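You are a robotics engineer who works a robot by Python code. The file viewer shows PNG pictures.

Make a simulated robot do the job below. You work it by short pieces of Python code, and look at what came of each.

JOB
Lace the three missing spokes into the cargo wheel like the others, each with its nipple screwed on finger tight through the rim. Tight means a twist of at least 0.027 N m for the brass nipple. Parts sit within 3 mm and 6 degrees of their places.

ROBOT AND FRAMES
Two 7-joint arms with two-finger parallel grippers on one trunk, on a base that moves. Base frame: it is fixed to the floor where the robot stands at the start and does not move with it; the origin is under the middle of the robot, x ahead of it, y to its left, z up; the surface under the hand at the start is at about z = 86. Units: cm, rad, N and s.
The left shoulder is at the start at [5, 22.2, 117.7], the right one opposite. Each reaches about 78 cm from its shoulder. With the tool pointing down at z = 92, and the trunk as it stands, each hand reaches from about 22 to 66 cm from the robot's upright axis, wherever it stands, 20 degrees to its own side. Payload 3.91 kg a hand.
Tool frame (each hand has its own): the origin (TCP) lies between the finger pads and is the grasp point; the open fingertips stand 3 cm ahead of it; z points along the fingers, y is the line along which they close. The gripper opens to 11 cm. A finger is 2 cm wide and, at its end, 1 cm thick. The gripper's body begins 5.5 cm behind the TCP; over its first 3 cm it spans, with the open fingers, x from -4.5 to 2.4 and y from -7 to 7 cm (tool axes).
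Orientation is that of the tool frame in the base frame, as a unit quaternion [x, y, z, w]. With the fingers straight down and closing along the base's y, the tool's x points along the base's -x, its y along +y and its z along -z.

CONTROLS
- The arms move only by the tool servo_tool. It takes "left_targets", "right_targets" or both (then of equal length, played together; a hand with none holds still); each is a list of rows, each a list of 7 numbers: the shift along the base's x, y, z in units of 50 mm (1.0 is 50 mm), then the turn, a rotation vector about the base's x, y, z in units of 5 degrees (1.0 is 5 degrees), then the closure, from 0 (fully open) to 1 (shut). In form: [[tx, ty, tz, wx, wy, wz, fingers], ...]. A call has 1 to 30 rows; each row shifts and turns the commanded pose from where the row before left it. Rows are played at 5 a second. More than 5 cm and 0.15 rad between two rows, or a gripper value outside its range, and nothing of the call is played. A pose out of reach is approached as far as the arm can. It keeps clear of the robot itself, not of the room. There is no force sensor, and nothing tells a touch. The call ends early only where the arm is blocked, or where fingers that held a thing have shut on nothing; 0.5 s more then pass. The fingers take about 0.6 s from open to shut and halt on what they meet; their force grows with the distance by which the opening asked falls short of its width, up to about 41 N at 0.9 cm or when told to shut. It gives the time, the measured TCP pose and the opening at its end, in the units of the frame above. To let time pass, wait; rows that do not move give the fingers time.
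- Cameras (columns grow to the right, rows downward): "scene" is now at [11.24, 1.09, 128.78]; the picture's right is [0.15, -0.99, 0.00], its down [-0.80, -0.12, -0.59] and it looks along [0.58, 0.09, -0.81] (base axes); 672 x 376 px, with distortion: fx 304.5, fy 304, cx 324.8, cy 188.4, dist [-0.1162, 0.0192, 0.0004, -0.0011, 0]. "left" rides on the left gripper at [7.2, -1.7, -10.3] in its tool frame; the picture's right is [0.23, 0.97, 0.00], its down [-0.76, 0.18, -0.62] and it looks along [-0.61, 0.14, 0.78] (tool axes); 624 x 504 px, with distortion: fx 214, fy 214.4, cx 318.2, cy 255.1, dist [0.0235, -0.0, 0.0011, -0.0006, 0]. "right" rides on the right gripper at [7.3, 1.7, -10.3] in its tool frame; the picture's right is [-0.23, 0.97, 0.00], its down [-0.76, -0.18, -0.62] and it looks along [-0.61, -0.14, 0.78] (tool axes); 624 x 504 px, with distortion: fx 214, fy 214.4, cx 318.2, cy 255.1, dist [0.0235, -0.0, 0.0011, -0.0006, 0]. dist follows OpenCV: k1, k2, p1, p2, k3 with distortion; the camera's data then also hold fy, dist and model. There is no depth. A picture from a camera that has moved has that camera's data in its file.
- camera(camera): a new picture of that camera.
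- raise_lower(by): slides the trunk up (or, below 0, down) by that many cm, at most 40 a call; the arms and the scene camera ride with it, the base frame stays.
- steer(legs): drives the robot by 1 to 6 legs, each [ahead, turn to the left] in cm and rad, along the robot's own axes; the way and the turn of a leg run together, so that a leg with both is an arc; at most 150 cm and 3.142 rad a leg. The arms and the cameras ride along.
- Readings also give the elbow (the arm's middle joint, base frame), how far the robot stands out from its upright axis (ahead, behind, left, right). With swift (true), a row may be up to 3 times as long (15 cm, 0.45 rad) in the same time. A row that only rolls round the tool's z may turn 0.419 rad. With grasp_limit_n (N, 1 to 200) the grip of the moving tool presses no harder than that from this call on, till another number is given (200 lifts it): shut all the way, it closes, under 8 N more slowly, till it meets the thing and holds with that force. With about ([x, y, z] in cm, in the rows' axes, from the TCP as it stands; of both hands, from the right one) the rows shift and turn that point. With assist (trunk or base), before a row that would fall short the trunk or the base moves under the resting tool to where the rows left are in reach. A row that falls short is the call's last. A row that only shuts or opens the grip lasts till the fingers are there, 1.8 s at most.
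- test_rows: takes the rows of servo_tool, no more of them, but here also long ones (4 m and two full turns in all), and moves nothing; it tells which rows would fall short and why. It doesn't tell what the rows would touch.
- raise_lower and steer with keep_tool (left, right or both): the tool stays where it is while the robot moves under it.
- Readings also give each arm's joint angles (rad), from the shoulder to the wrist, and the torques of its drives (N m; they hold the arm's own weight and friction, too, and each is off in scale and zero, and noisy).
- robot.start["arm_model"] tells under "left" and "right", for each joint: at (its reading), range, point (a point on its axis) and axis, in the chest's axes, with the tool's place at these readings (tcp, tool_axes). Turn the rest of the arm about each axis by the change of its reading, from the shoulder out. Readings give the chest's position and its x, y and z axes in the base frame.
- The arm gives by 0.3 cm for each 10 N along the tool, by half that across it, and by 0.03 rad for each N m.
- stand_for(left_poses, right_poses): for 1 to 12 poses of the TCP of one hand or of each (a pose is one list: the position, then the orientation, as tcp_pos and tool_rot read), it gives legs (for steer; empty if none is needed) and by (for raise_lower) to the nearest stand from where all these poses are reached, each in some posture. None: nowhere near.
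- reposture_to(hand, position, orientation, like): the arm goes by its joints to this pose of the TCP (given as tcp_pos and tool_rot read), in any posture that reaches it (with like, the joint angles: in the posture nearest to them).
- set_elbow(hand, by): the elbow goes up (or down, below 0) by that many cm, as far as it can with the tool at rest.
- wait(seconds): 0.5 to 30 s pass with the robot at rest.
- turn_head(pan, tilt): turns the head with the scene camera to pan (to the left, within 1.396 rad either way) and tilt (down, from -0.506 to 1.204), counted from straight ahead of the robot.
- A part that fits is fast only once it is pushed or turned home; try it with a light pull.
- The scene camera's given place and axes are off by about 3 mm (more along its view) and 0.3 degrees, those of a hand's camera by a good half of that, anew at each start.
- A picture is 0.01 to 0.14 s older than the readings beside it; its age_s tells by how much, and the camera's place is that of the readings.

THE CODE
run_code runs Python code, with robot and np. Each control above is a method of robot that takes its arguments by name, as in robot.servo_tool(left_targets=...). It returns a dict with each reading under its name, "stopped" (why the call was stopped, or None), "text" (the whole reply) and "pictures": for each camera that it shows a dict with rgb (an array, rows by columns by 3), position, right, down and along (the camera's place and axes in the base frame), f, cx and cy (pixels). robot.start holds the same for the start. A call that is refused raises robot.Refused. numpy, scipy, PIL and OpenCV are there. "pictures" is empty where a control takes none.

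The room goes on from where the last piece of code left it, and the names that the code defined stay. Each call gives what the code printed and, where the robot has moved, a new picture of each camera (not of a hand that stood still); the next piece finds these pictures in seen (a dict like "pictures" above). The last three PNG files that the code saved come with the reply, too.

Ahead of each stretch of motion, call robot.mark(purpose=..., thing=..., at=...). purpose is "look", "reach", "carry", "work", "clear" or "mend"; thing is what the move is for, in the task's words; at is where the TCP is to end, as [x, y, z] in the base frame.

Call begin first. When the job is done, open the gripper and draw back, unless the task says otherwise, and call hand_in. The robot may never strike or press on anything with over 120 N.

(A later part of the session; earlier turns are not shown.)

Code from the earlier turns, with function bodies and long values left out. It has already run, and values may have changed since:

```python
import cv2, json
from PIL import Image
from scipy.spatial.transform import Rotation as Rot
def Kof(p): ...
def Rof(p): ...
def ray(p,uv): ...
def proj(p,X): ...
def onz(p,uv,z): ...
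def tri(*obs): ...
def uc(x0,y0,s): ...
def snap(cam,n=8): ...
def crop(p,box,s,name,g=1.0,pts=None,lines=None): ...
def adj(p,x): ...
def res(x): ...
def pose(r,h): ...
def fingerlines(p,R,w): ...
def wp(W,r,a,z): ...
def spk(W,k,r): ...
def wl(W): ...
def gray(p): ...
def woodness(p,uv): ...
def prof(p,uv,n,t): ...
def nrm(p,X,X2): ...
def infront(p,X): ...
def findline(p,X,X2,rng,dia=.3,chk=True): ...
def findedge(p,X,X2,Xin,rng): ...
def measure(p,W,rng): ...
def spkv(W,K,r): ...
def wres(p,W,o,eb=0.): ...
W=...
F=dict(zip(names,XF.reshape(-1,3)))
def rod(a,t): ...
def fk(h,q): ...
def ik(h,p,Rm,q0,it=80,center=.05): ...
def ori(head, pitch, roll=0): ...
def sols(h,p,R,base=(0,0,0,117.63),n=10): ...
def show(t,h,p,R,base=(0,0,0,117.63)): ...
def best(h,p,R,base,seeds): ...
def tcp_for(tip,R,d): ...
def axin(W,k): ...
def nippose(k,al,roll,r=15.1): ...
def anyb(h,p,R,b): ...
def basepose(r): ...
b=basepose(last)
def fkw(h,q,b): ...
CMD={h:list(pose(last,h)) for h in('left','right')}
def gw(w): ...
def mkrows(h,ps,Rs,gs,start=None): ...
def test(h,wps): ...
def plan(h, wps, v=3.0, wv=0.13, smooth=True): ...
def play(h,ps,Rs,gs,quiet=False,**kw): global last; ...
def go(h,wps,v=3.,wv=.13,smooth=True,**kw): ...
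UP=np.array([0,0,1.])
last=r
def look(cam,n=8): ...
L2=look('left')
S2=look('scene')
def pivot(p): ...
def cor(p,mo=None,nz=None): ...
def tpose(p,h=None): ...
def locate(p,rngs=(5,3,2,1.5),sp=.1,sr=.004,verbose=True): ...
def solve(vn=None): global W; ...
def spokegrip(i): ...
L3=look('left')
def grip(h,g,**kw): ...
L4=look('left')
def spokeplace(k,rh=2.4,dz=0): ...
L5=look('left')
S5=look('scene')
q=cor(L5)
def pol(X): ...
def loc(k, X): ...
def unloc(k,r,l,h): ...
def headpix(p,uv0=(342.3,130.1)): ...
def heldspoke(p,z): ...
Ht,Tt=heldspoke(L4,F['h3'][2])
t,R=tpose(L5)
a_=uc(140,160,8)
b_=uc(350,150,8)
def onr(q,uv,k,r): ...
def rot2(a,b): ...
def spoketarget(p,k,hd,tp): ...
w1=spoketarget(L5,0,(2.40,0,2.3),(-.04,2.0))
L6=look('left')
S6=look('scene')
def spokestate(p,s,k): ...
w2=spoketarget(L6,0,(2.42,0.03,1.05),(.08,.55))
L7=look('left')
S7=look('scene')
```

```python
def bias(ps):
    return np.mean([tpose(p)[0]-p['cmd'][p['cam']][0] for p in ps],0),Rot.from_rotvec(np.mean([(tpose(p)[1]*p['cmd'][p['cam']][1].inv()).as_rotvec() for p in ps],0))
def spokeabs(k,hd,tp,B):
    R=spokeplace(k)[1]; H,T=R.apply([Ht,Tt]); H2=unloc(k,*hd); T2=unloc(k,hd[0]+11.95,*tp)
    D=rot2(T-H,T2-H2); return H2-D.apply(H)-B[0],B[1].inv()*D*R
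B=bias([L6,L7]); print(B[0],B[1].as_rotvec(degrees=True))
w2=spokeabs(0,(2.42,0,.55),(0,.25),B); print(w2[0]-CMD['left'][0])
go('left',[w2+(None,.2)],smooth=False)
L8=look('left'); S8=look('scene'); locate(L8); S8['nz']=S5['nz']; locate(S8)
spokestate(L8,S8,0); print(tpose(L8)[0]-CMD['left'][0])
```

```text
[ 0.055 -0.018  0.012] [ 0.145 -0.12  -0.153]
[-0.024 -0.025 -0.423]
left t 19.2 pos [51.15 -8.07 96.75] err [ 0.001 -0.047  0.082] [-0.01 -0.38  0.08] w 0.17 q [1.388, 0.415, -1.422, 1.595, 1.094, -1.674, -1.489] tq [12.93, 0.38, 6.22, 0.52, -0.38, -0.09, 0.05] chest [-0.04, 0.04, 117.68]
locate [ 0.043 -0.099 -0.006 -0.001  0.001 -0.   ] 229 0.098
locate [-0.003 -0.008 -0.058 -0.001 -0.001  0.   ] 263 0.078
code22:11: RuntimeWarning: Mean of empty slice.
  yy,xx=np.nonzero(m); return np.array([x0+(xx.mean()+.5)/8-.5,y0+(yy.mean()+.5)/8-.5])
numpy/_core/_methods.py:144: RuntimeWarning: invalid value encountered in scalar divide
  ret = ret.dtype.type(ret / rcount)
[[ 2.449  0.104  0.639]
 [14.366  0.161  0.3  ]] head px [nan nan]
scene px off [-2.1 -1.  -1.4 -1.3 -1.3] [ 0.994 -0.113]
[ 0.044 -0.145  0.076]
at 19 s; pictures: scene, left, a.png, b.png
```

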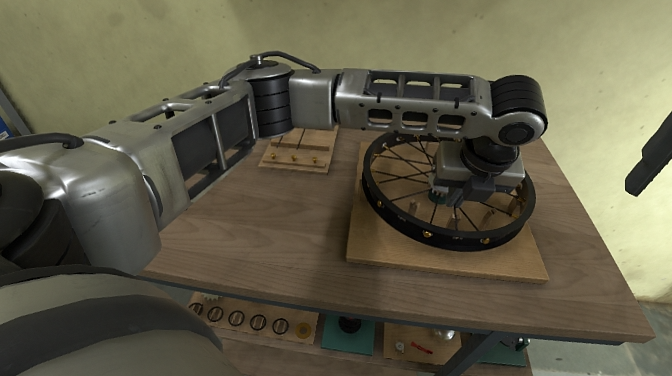

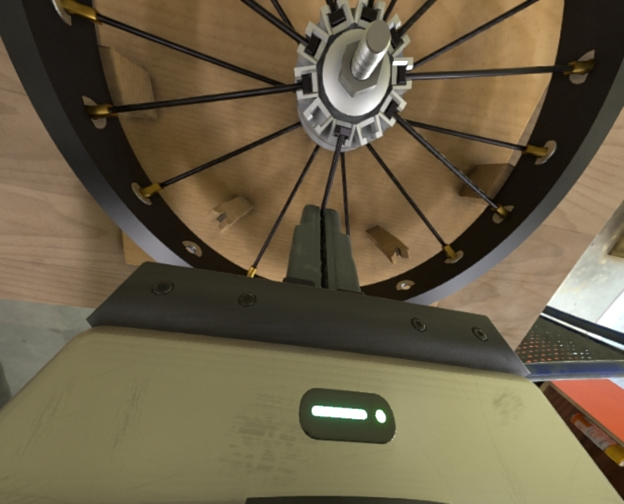

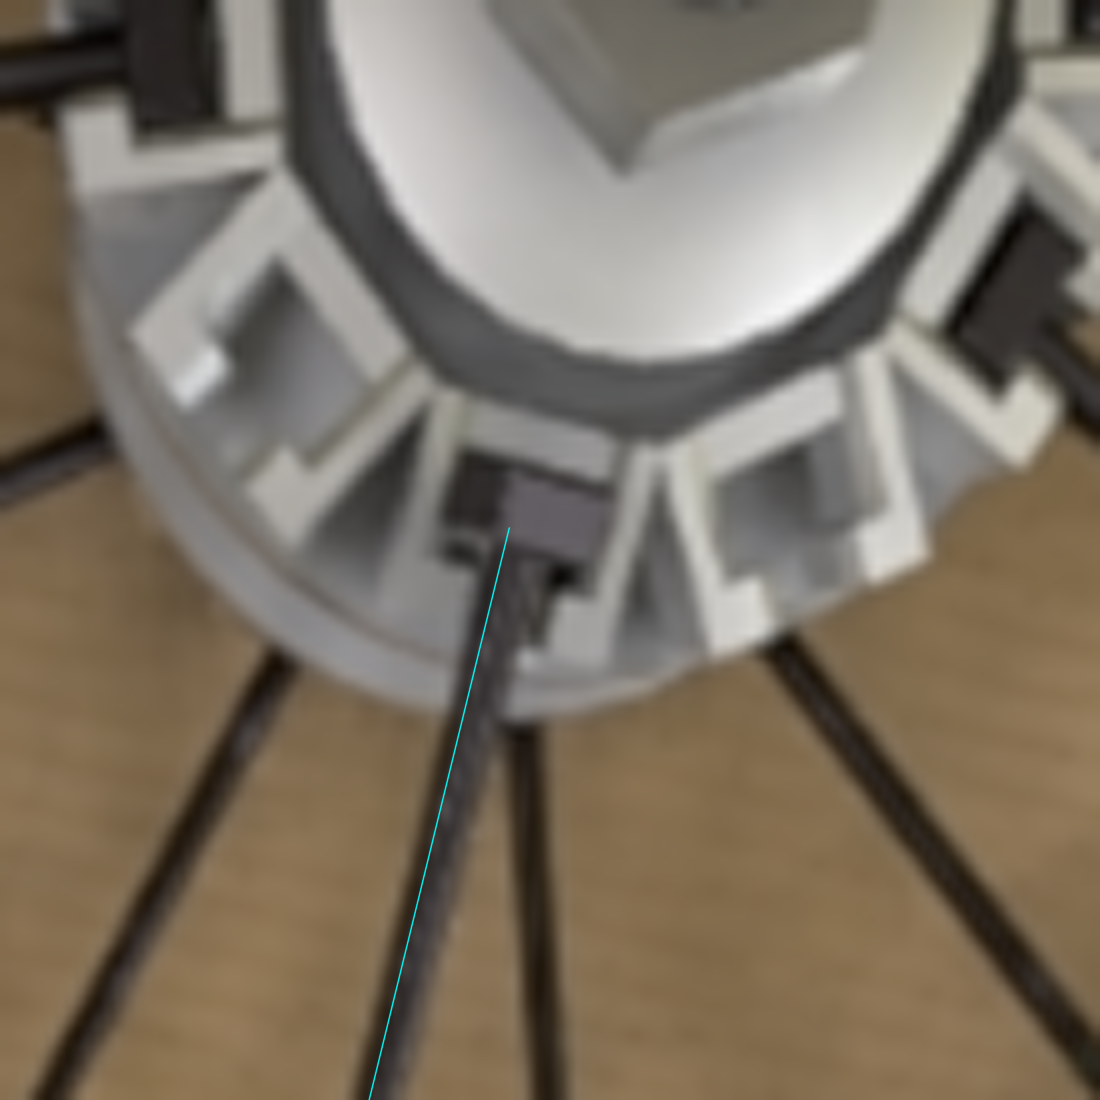

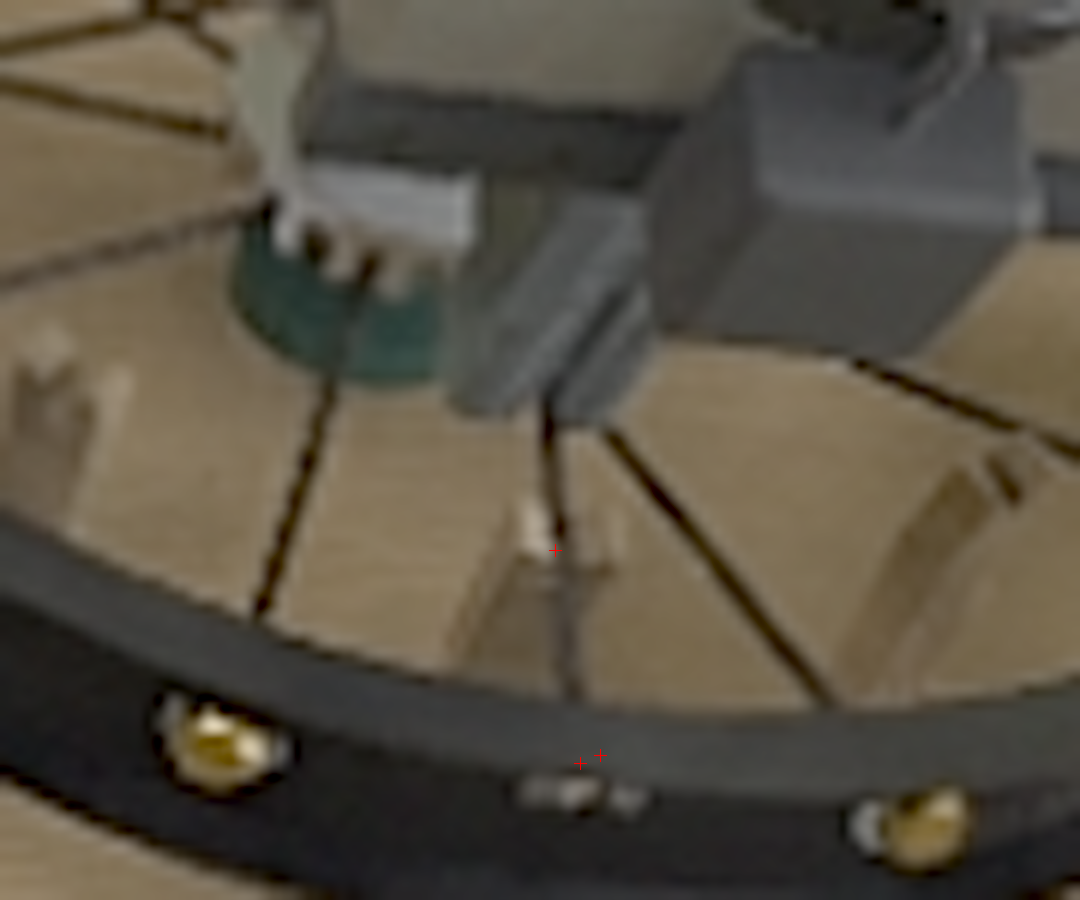

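```python
ims=[crop(p,(295,110,365,250),5,None,.55) for p in(L5,L6,L7,L8)]
Image.fromarray(np.hstack(ims)).save('a.png')
ims=[crop(p,(430,180,480,245),7,None,.55) for p in(S5,S6,S7,S8)]
Image.fromarray(np.hstack(ims)).save('b.png')
def headbox(H,d,roll,a=.35,t=.2):
    d=d/np.linalg.norm(d); y=np.cross(UP,d); y/=np.linalg.norm(y); z=np.cross(d,y); Q=Rot.from_rotvec(d*np.radians(roll)); y,z=Q.apply(y),Q.apply(z)
    c=[(1,1),(1,-1),(-1,-1),(-1,1),(1,1)]
    return [np.array([H+s*t*d+a*(i*y+j*z) for i,j in c]) for s in(1,-1)]+[np.array([H+s*t*d+a*(i*y+j*z) for s in(1,-1)]) for i,j in c[:4]]
ims=[]
for p,ro in((L4,0),(L7,0),(L8,30)):
    t,R=tpose(p); H,T=t+R.apply([Ht,Tt])
    ims.append(np.vstack([crop(cor(p),(327,116,359,148),14,None,.5,lines=l) for l in(None,headbox(H,H-T,ro))]))
Image.fromarray(np.hstack(ims)).save('c.png')
for i in range(4):
    p=look('left',1); locate(p); print(p['age_s'],p['position'])
for p in(L5,L6,L7,L8):
    print(loc(0,p['cmd']['left'][0]),loc(0,p['rd']['left_tcp_pos']),loc(0,tpose(p)[0]),loc(0,fkw('left',p['rd']['left_joint angles'],b)[0]))
```

```text
locate [ 0.043 -0.1   -0.007 -0.001  0.001 -0.   ] 229 0.098
0.019 [ 54.64  -5.63 108.72]
locate [ 0.042 -0.098 -0.006 -0.001  0.001 -0.   ] 230 0.103
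0.019 [ 54.64  -5.63 108.72]
locate [ 0.042 -0.099 -0.006 -0.001  0.001 -0.   ] 229 0.103
0.019 [ 54.64  -5.63 108.72]
locate [ 0.042 -0.099 -0.007 -0.001  0.001 -0.   ] 229 0.105
0.019 [ 54.64  -5.63 108.72]
[[ 8.705 -0.029  4.914]] [[ 8.853 -0.247  4.93 ]] [[ 8.871 -0.282  4.9  ]] [[ 8.776 -0.097  4.76 ]]
[[8.456 0.143 3.302]] [[8.477 0.103 3.335]] [[8.452 0.253 3.291]] [[8.479 0.162 3.161]]
[[ 8.646 -0.131  3.101]] [[ 8.621 -0.176  3.236]] [[ 8.548 -0.187  3.121]] [[ 8.599 -0.223  3.047]]
[[ 8.675 -0.11   2.682]] [[ 8.682 -0.064  2.765]] [[8.657 0.04  2.755]] [[ 8.552 -0.082  2.608]]
at 19 s; pictures: a.png, b.png, c.png
```

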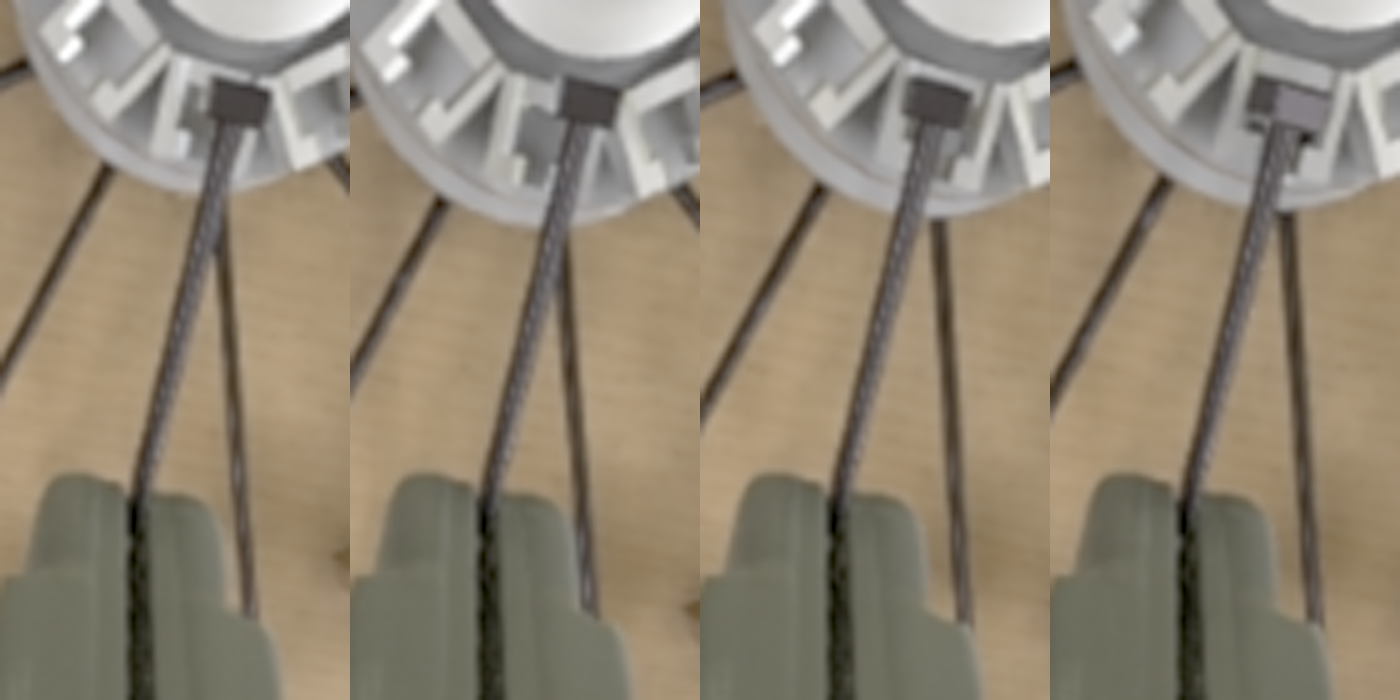

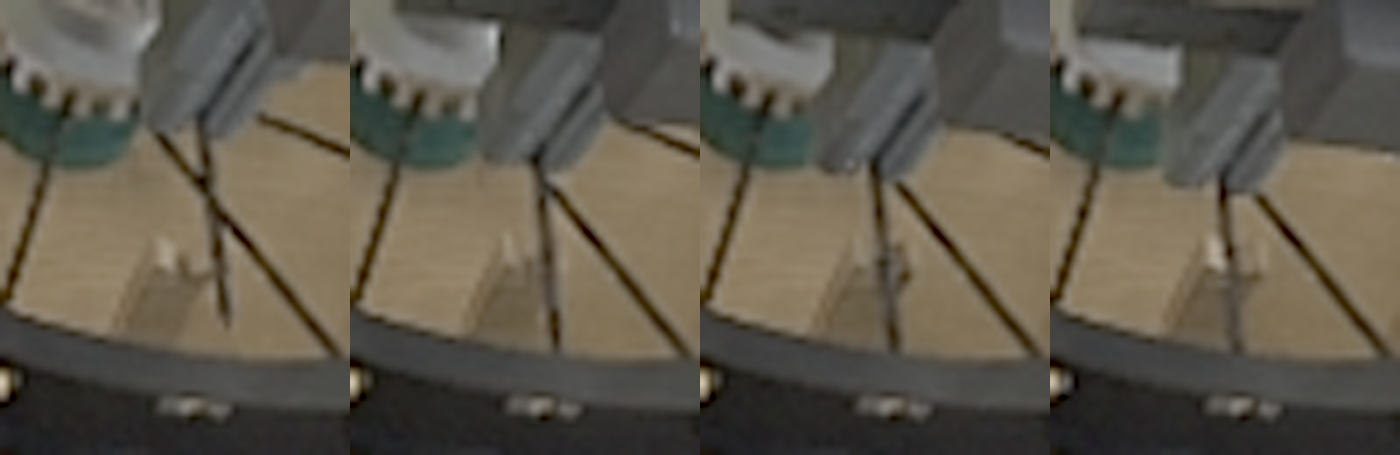

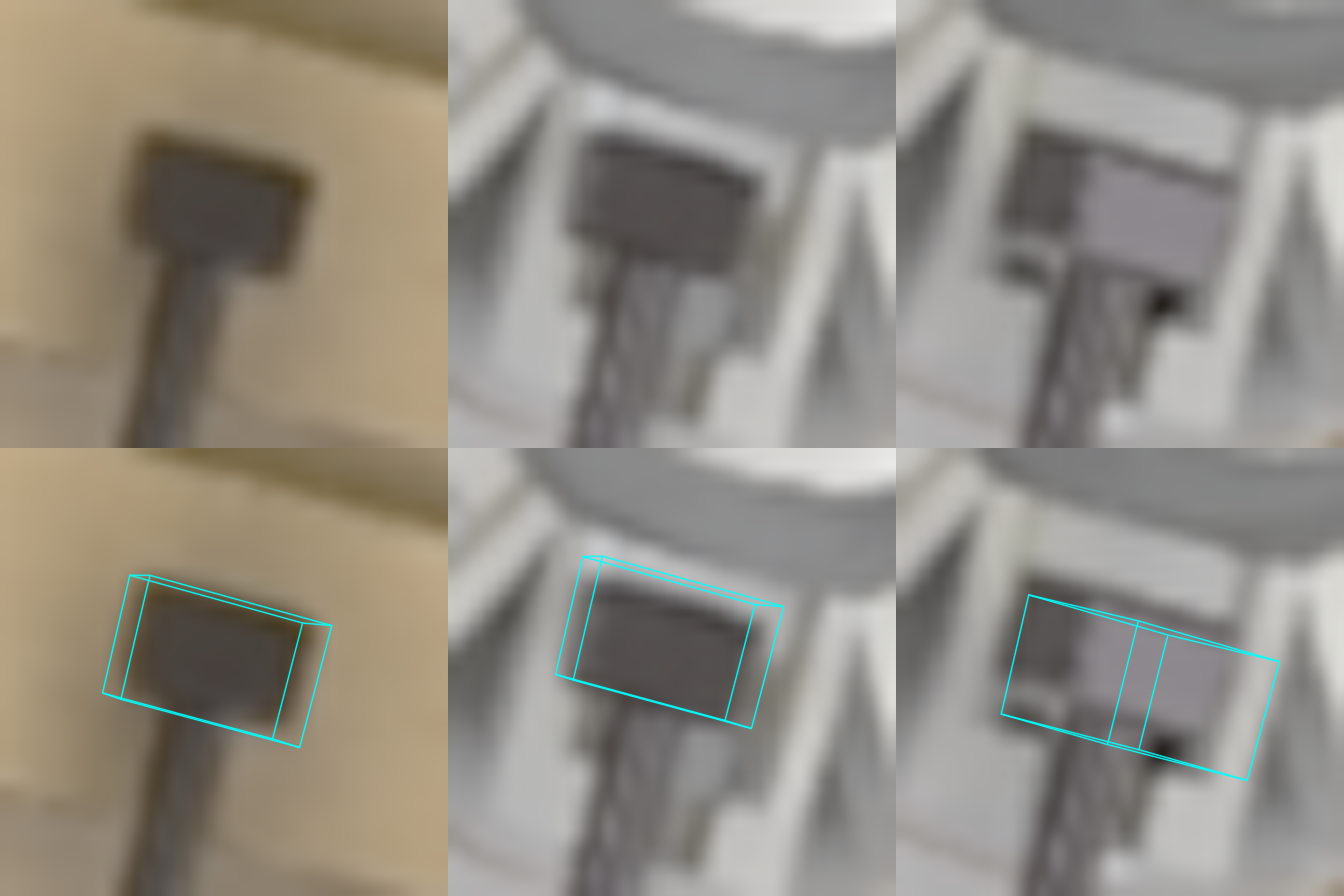

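```python
for p in(L2,L3,L5,L6,L7,L8):
    c,R=p['cmd']['left']; q=cor(p)
    Rn=Rot.from_matrix(Rof(p).T); Rq=Rot.from_matrix(Rof(q).T)
    print(R.inv().apply(p['position']-c),(R.inv()*Rn).as_rotvec(degrees=True),'|',R.inv().apply(q['position']-c),(R.inv()*Rq).as_rotvec(degrees=True), Rq.inv().apply(c+R.apply([0,0,3])-q['position']),Rn.inv().apply(c+R.apply([0,0,3])-p['position']))
```

```text
[  7.344  -1.623 -10.38 ] [-32.586 -25.733  74.008] | [  7.269  -1.573 -10.156] [-32.743 -25.962  73.883] [-0.116 -2.45  14.913] [-0.1   -2.457 15.151]
[  7.29   -1.701 -10.157] [-32.851 -25.82   74.084] | [  7.27   -1.631 -10.016] [-33.022 -25.969  73.977] [-0.094 -2.402 14.804] [-0.029 -2.407 14.945]
[  7.251  -1.708 -10.296] [-32.771 -25.705  73.908] | [  7.155  -1.684 -10.114] [-32.813 -25.854  73.827] [-0.015 -2.489 14.826] [-0.033 -2.493 15.035]
[  7.278  -1.723 -10.358] [-32.208 -25.784  73.943] | [  7.225  -1.503 -10.154] [-32.226 -25.98   73.905] [-0.097 -2.4   14.89 ] [ 0.073 -2.413 15.118]
[  7.346  -1.686 -10.455] [-32.617 -25.965  73.681] | [  7.289  -1.647 -10.193] [-32.613 -25.963  73.662] [-0.04  -2.425 14.967] [-0.014 -2.539 15.212]
[  7.285  -1.718 -10.351] [-32.172 -25.474  73.9  ] | [  7.251  -1.582 -10.168] [-32.378 -25.592  73.808] [-0.126 -2.347 14.931] [ 0.01  -2.351 15.124]
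at 19 s; pictures: none, as the robot has not moved
```

```python
MT={}
def setmount(h,ps):
    tt=[];rr=[]
    for p in ps:
        c,R=p['cmd'][h]; q=cor(p); Rq=Rot.from_matrix(Rof(q).T); tt.append(Rq.inv().apply(c+R.apply([0,0,3])-q['position'])); rr.append(Rq.inv()*R)
    Rm=Rot.concatenate(rr).mean(); MT[h]=(np.mean(tt,0)-Rm.apply([0,0,3]),Rm)
def tpose(p,h=None):
    q=cor(p); Rq=Rot.from_matrix(Rof(q).T); t,R=MT[p['cam']]; return q['position']+Rq.apply(t),Rq*R
setmount('left',[L2,L3,L5,L6,L7,L8])
def samepose(p,ref):
    q=dict(ref); q['f32']=p['f32']; q['rgb']=p['rgb']; q['g']=gray(p); return q
L4b=samepose(L4,L3); Ht,Tt=heldspoke(L4b,F['h3'][2])
for p in(L5,L6,L7,L8):
    t,R=tpose(p); print(loc(0,t+R.apply([Ht,Tt])).ravel())
def rect(p,org,ex,ey,half,ppc,name=None,g=.8,grid=.5):
    n0,n1=int(half[0]*ppc),int(half[1]*ppc); xs=np.arange(-n0,n0+1)/ppc; ys=np.arange(-n1,n1+1)/ppc
    X=np.array(org)+xs[None,:,None]*np.array(ex)+ys[:,None,None]*np.array(ey)
    uv=proj(cor(p),X.reshape(-1,3)).reshape(len(ys),len(xs),2).astype(np.float32)
    a=cv2.remap(p['f32'].astype(np.float32),uv[...,0],uv[...,1],cv2.INTER_CUBIC); a=(255*np.clip(a/255,0,1)**g).astype(np.uint8).copy()
    if grid:
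        for i in range(-int(half[0]/grid),int(half[0]/grid)+1):
            for j in range(-int(half[1]/grid),int(half[1]/grid)+1):
                cv2.drawMarker(a,(int(n0+i*grid*ppc),int(n1+j*grid*ppc)),(255,0,0) if i and j else (0,255,255),cv2.MARKER_CROSS,7,1)
    if name: Image.fromarray(a).save(name)
    return a
def erl(k):
    a=W['phi']+k*np.pi/10; return np.array([np.cos(a),np.sin(a),0]),np.array([-np.sin(a),np.cos(a),0])
def pocket(p,k,h=.3,half=(1,1),ppc=200): return rect(p,unloc(k,2.4,0,h),erl(k)[1],-axin(W,k),half,ppc)
Image.fromarray(np.vstack([np.hstack([pocket(L8,0,.6),pocket(L8,2),pocket(L6,2)]),np.hstack([pocket(L8,-4),pocket(L8,4),pocket(L8,-2)])])).save('a.png')
crop(cor(L8),(280,190,370,290),9,'b.png',.6,lines=fingerlines(*tpose(L8),.25))
```

```text
head px [341.728 130.637] tool [5.572 0.085 2.993] shaft y [0.003 0.049]
[ 2.613  0.015  2.676 14.578  0.008  2.635]
[ 2.206  0.253  1.319 14.088  0.233  0.781]
[ 2.403 -0.17   1.155 14.299 -0.015  0.704]
[ 2.383 -0.026  0.614 14.299  0.034  0.267]
at 19 s; pictures: a.png, b.png
```

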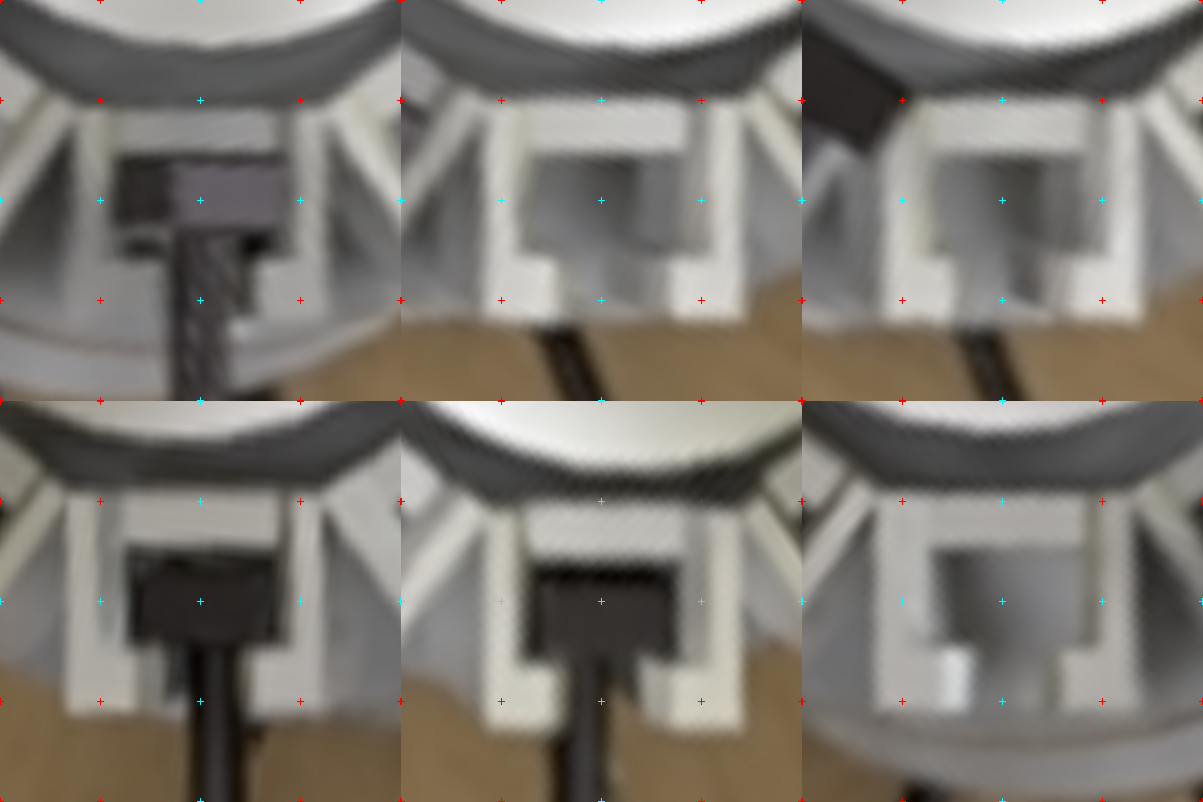

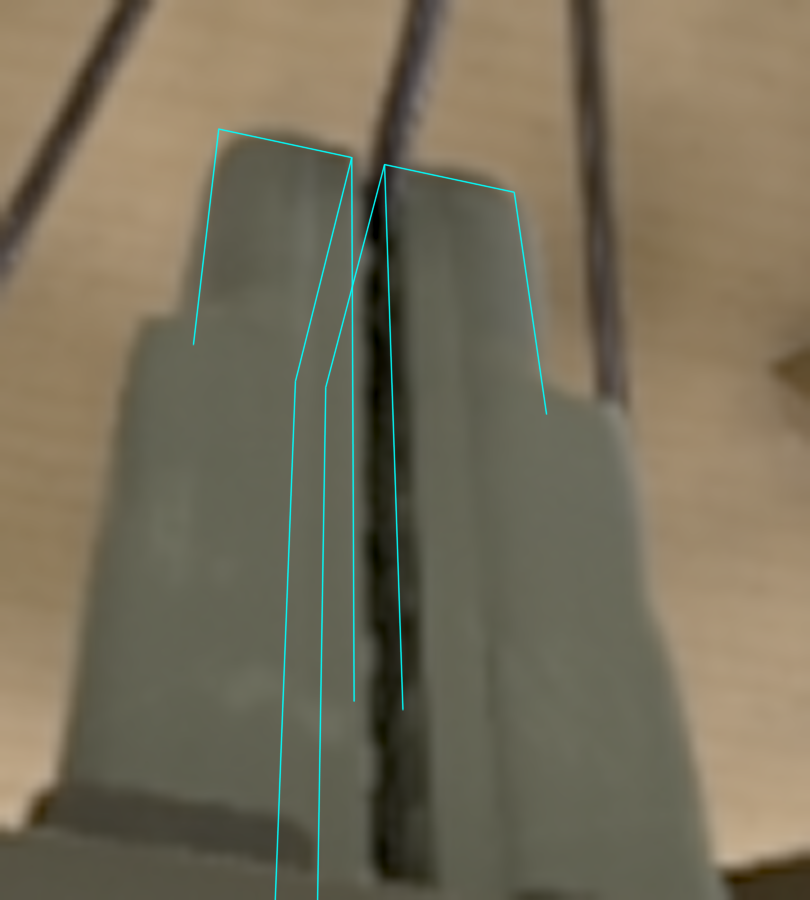

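```python
def spokerel(p,k,hd,tp):
    t,R=tpose(p); H,T=t+R.apply([Ht,Tt]); H2=unloc(k,*hd); T2=unloc(k,hd[0]+11.95,*tp)
    D=rot2(T-H,T2-H2); t2=H2+D.apply(t-H); c,Rc=p['cmd']['left']
    return c+(t2-t),D*Rc
w1=spokerel(L8,0,(2.39,.085,.62),(.03,.27)); w2=spokerel(L8,0,(2.37,.08,.25),(.03,.08))
go('left',[w1+(None,.05),w2+(None,.12)],smooth=False)
L9=look('left'); locate(L9)
def spokestate(p,k):
    t,R=tpose(p); l=loc(k,t+R.apply([Ht,Tt])); print(l.ravel(),'dev',t-p['cmd']['left'][0])
    Image.fromarray(np.hstack([pocket(p,k,.45,(1.25,1.25),280),crop(cor(p),(308,100,378,170),10.015,None,.7)[:701]])).save('a.png')
spokestate(L9,0)
```

```text
left t 20.4 pos [51.24 -8.04 96.43] err [0.052 0.029 0.034] [ 0.14 -0.04  0.04] w 0.18 q [1.384, 0.412, -1.419, 1.581, 1.11, -1.672, -1.51] tq [12.58, 0.16, 6.29, 0.29, -0.4, -0.16, 0.06] chest [-0.03, 0.05, 117.68]
locate [ 0.068 -0.064 -0.032  0.001 -0.    -0.001] 220 0.107
[ 2.43   0.076  0.29  14.385 -0.003  0.185] dev [ 0.022 -0.013  0.076]
at 20 s; pictures: scene, a.png
```

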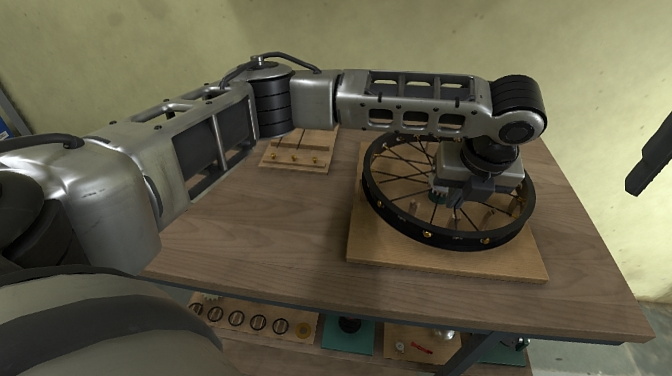

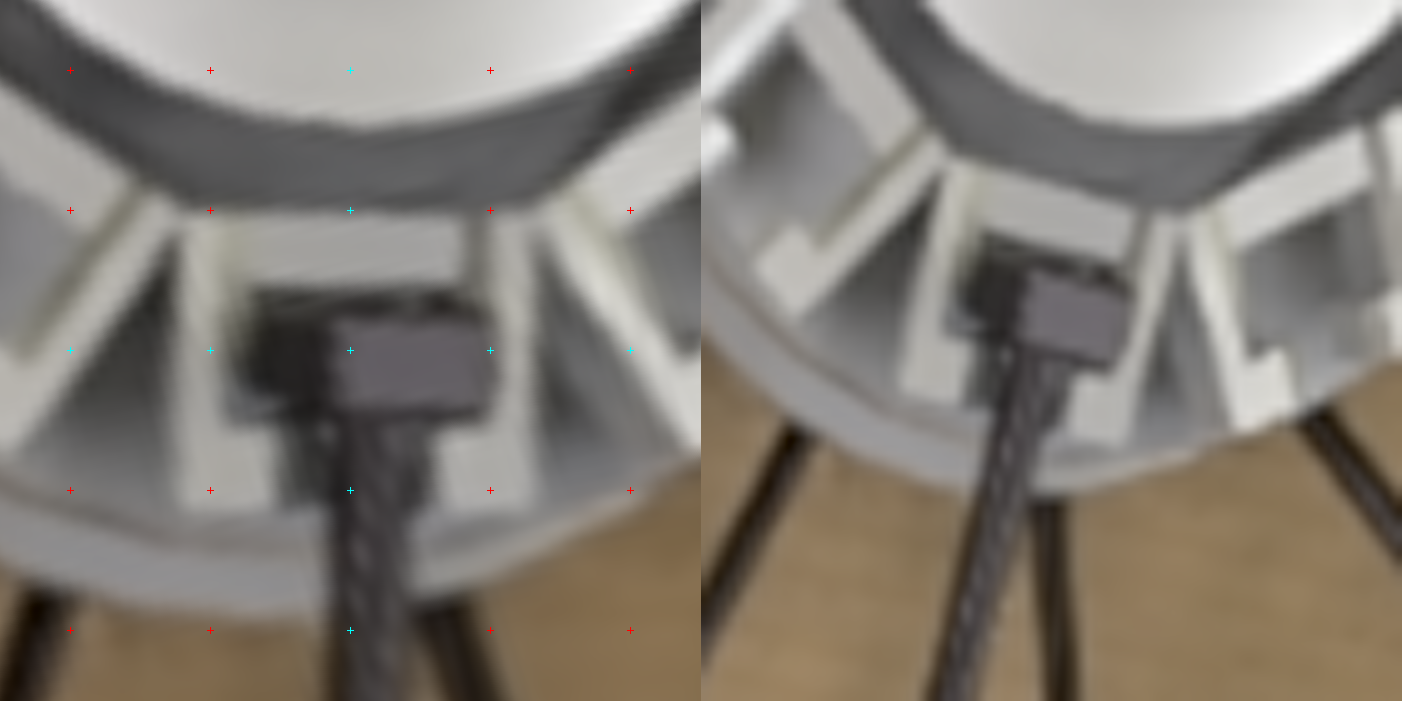

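```python
w2=spokerel(L9,0,(2.36,.04,-.02),(.0,-.02))
go('left',[w2+(None,.1)],smooth=False)
L10=look('left'); locate(L10); spokestate(L10,0)
```

```text
left t 21.3 pos [51.24 -8.04 96.38] err [-0.025 -0.001  0.231] [ 0.03 -0.54 -0.17] w 0.18 q [1.382, 0.414, -1.419, 1.583, 1.108, -1.667, -1.51] tq [10.76, 1.13, 5.38, 0.32, 0.01, -0.11, 0.08] chest [-0.06, 0.05, 117.68]
locate [ 0.021 -0.098 -0.064  0.002  0.001 -0.001] 217 0.105
[ 2.423  0.073  0.24  14.378  0.012  0.133] dev [-0.049 -0.042  0.272]
at 21 s; pictures: scene, a.png
```

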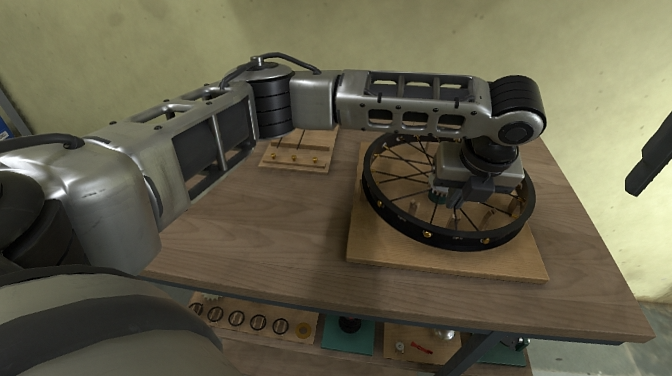

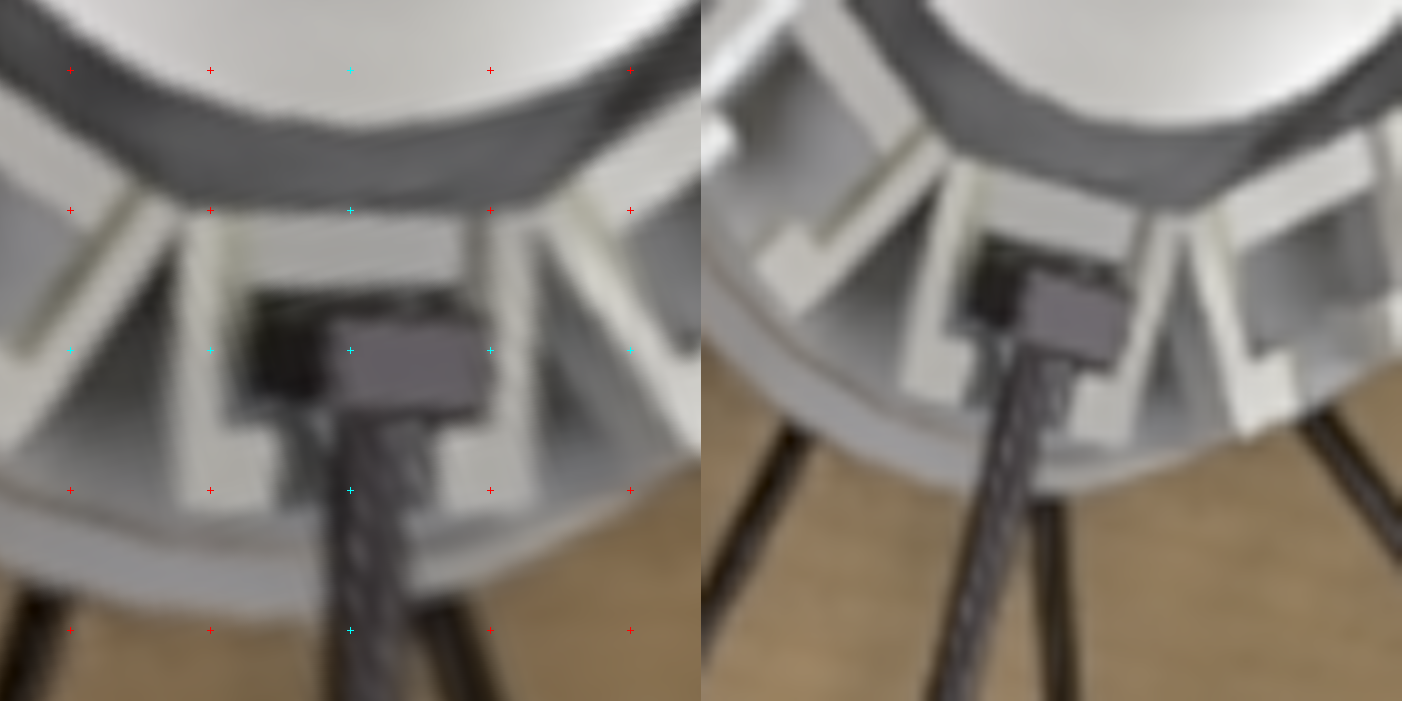

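```python
robot.mark(purpose='clear',thing='first spoke in the middle slot',at=CMD['left'][0].tolist())
grip('left',gw(2.2))
L11=look('left'); locate(L11); spokestate(L11,0)
crop(cor(L11),(250,90,410,290),6,'b.png',.7,lines=[spk(W,0,np.linspace(2.36,14.3,9))])
```

```text
left t 21.9 pos [51.2  -7.95 96.19] err [-0.065  0.089  0.041] [-0.17 -0.1   0.16] w 2.16 q [1.377, 0.415, -1.417, 1.578, 1.112, -1.665, -1.506] tq [13.3, -0.19, 6.43, 0.24, -0.21, -0.03, -0.03] chest [-0.05, 0.05, 117.68]
locate [ 0.002  0.058 -0.059 -0.    -0.001 -0.002] 204 0.113
[ 2.423  0.    -0.038 14.393  0.025 -0.044] dev [-0.044 -0.008  0.045]
at 22 s; pictures: scene, left, a.png, b.png
```

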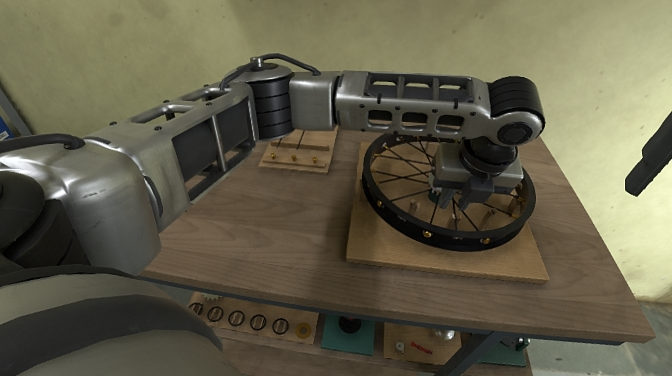

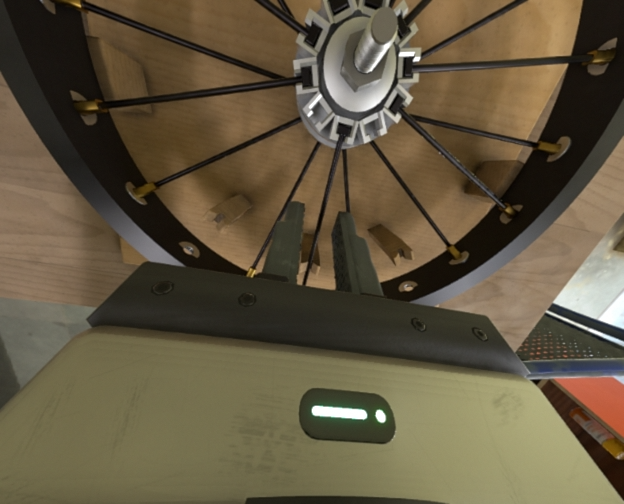

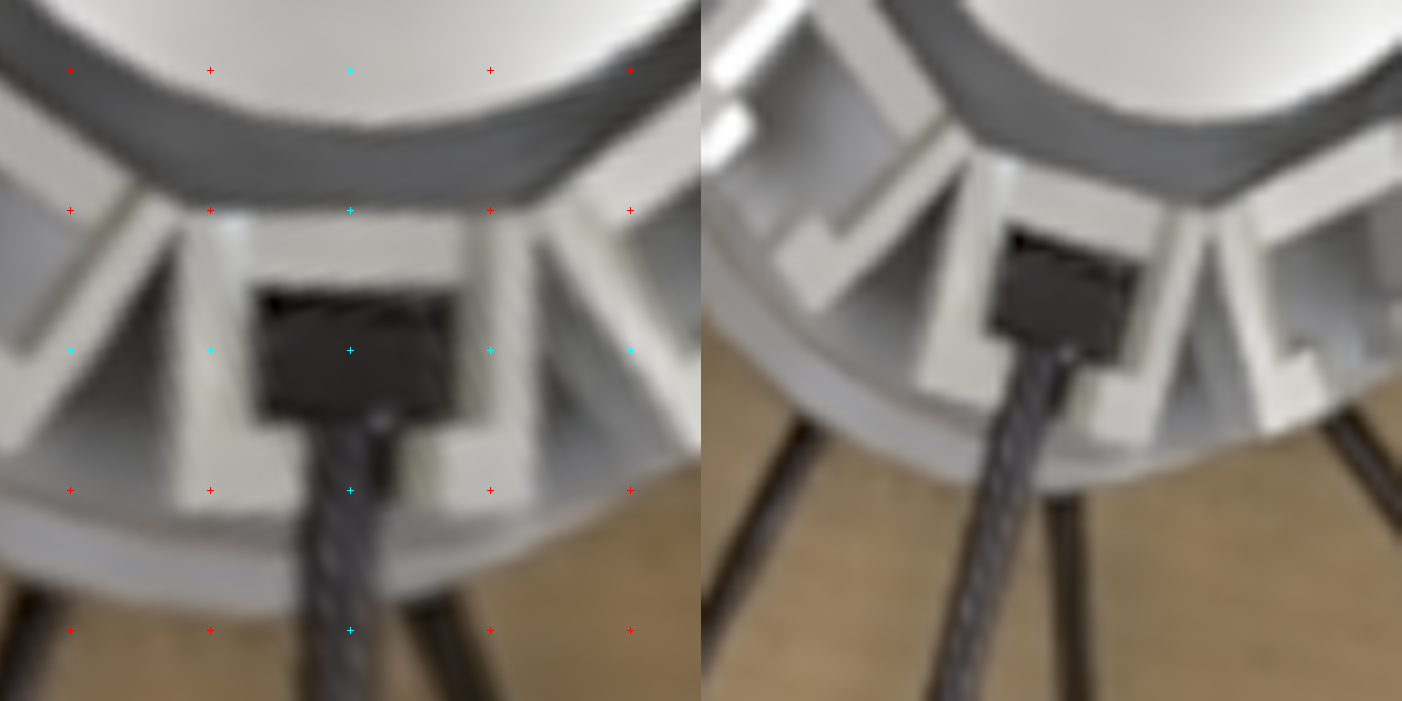

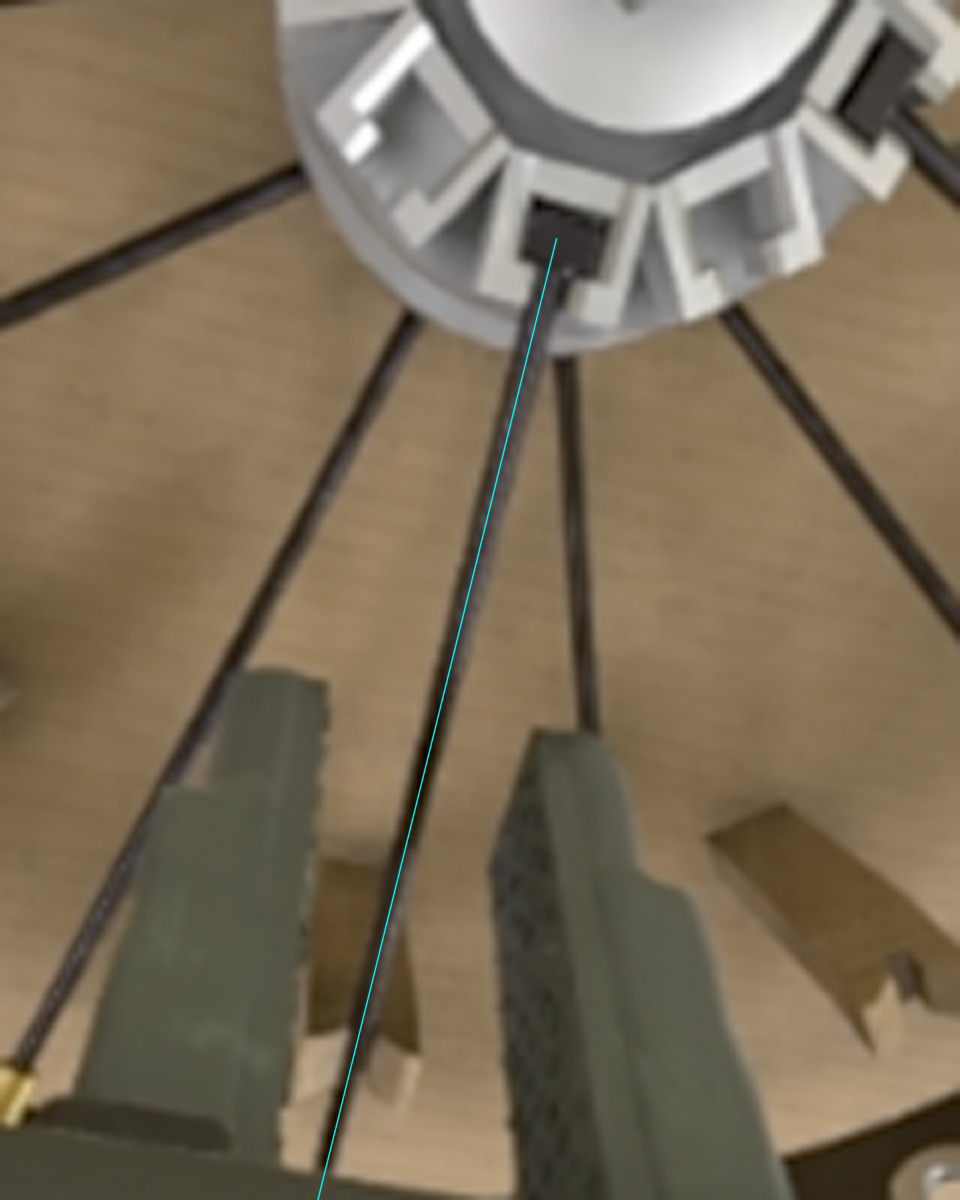

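```python
def fetchspoke(i,name):
    g,Rg=spokegrip(i); c,R=CMD['left']
    robot.mark(purpose='reach',thing=name+' spoke on the tray',at=g.tolist())
    Rm=Rot.concatenate([R,Rg]).mean(weights=[.15,.85])
    go('left',[(c+[-.4,0,4.5],R,gw(2.4),2.3),(g+[-5,-5,10],Rm,None,4),(g+[-.3,0,2.6],Rg,None,3),(g,Rg,None,1.3)])
    p=look('left')
    crop(cor(p),(200,20,430,300),4,'a.png',.7,pts=[F['h%d'%i]],lines=fingerlines(*tpose(p),last['left_grip_width'])+[np.linspace(F['h%d'%i],F['t%d'%i],10)])
    return p
L12=fetchspoke(2,'second')
```

```text
left t 26.3 pos [70.27 27.3  90.58] err [-0.078  0.206 -0.098] [-0.13 -0.07 -0.13] w 2.46 q [1.304, 0.787, -1.281, 0.665, 1.328, -1.351, -2.752] tq [13.23, 3.27, 4.13, 0.53, -0.1, 0.24, 0.09] chest [-0.04, 0.05, 117.63]
at 26 s; pictures: scene, left, a.png
```

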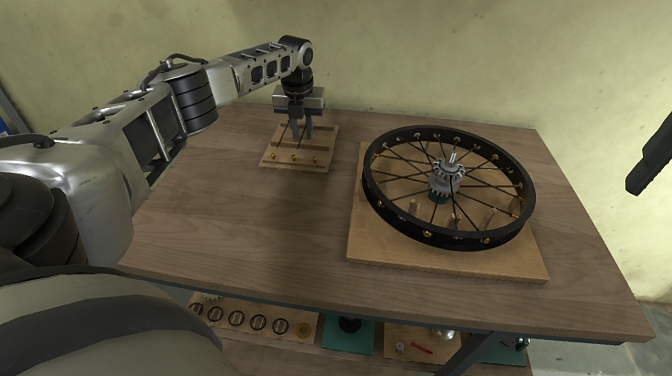

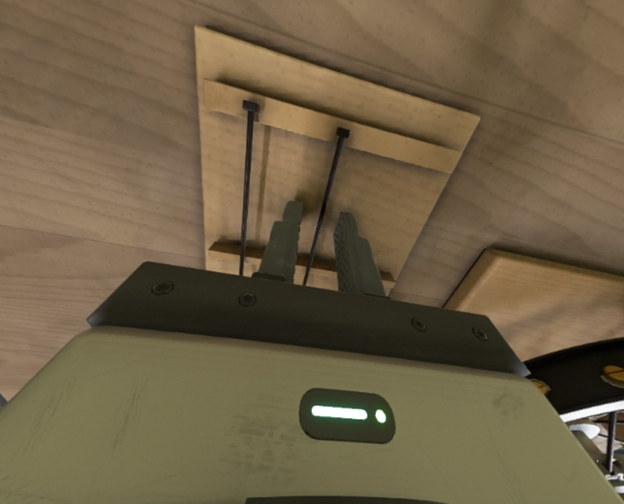

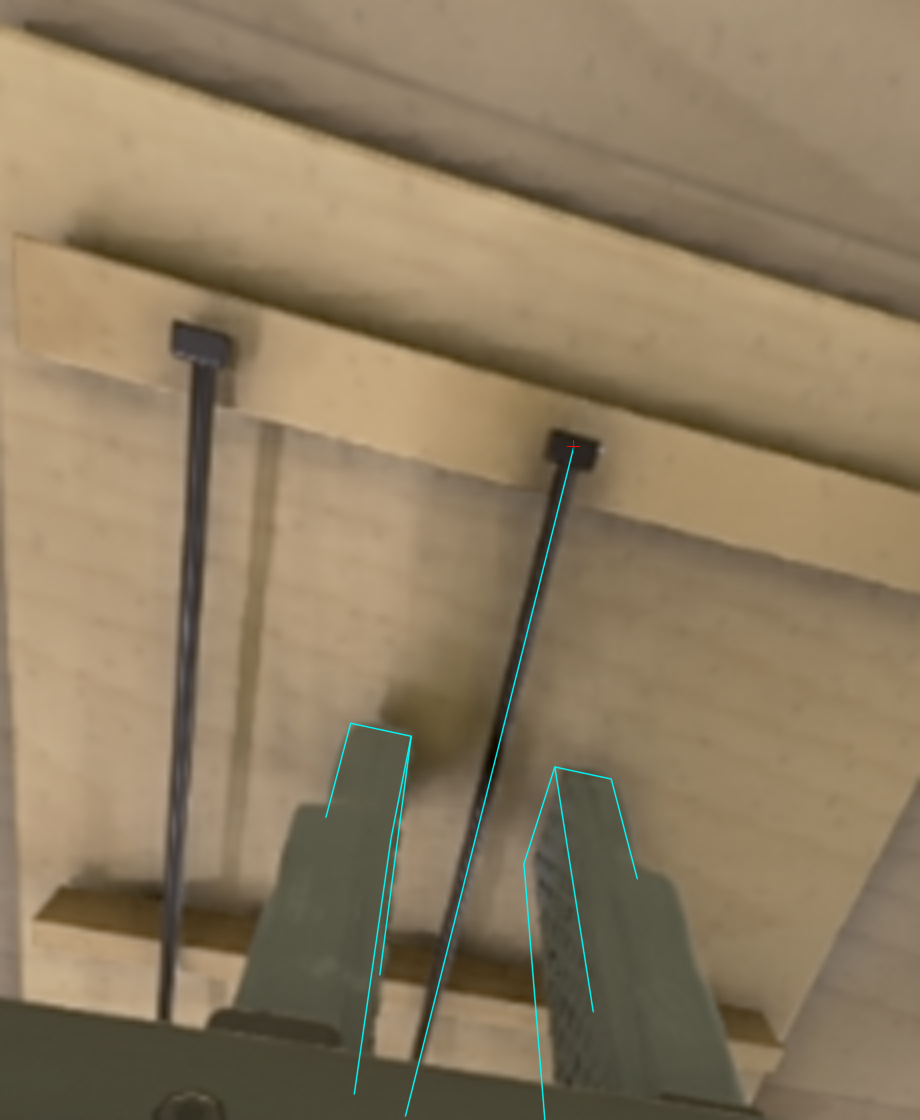

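```python
def carryspoke(pref,i,k,name):
    global Ht,Tt
    grip('left',1.0); p=look('left'); Ht,Tt=heldspoke(samepose(p,pref),88.37)
    assert abs(Ht[0]-5.55)<.3 and abs(Ht[1]-.08)<.15 and .08<last['left_grip_width']<.35
    g,Rg=CMD['left']; w1=spokeabs(k,(2.33,0,2.6),(0,2.15),B); w2=spokeabs(k,(2.40,0,1.2),(0,.75),B)
    robot.mark(purpose='carry',thing=name,at=spokeabs(k,(2.36,0,0),(0,0),B)[0].tolist())
    go('left',[(g+[-.3,0,2.5],Rg,None,2.5),(g+[-5,-4,10],Rot.concatenate([Rg,w1[1]]).mean(weights=[.85,.15]),None,3.5),(w1[0]+[-.6,1.2,2.8],w1[1],None,4),w1+(None,1.5),w2+(None,.5)])
    p=look('left'); locate(p); spokestate(p,k); return p
B=bias([L5,L6,L7,L8,L11]); print(B[0],B[1].as_rotvec(degrees=True))
PRESENT=[k for k in range(20) if k not in(0,2,18)]
L13=carryspoke(L12,2,2,'second spoke to the right slot of the hub')
```

```text
[-0.01   0.006  0.018] [ 0.067 -0.078  0.113]
left t 26.9 pos [70.27 27.32 90.57] err [-0.078  0.226 -0.108] [-0.13 -0.07 -0.13] w 0.16 q [1.304, 0.789, -1.281, 0.665, 1.328, -1.351, -2.752] tq [13.41, 2.45, 3.94, 0.43, -0.06, 0.15, 0.02] chest [-0.04, 0.05, 117.63]
head px [341.39 132.47] tool [5.472 0.106 3.103] shaft y [0.008 0.052]
left t 31.8 pos [ 53.8  -12.7   97.31] err [0.116 0.028 0.016] [ 0.25 -0.08 -0.13] w 0.16 q [1.485, 0.106, -1.497, 1.091, 1.185, -1.756, -1.049] tq [14.46, 0.15, 5.37, -0.43, -0.36, -0.12, 0.03] chest [-0.1, 0.01, 117.46]
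locate [-0.016  0.007 -0.029  0.005 -0.001  0.   ] 255 0.098
[ 2.378  0.129  1.182 14.27   0.105  0.701] dev [ 0.092 -0.065 -0.013]
at 32 s; pictures: scene, left, a.png
```

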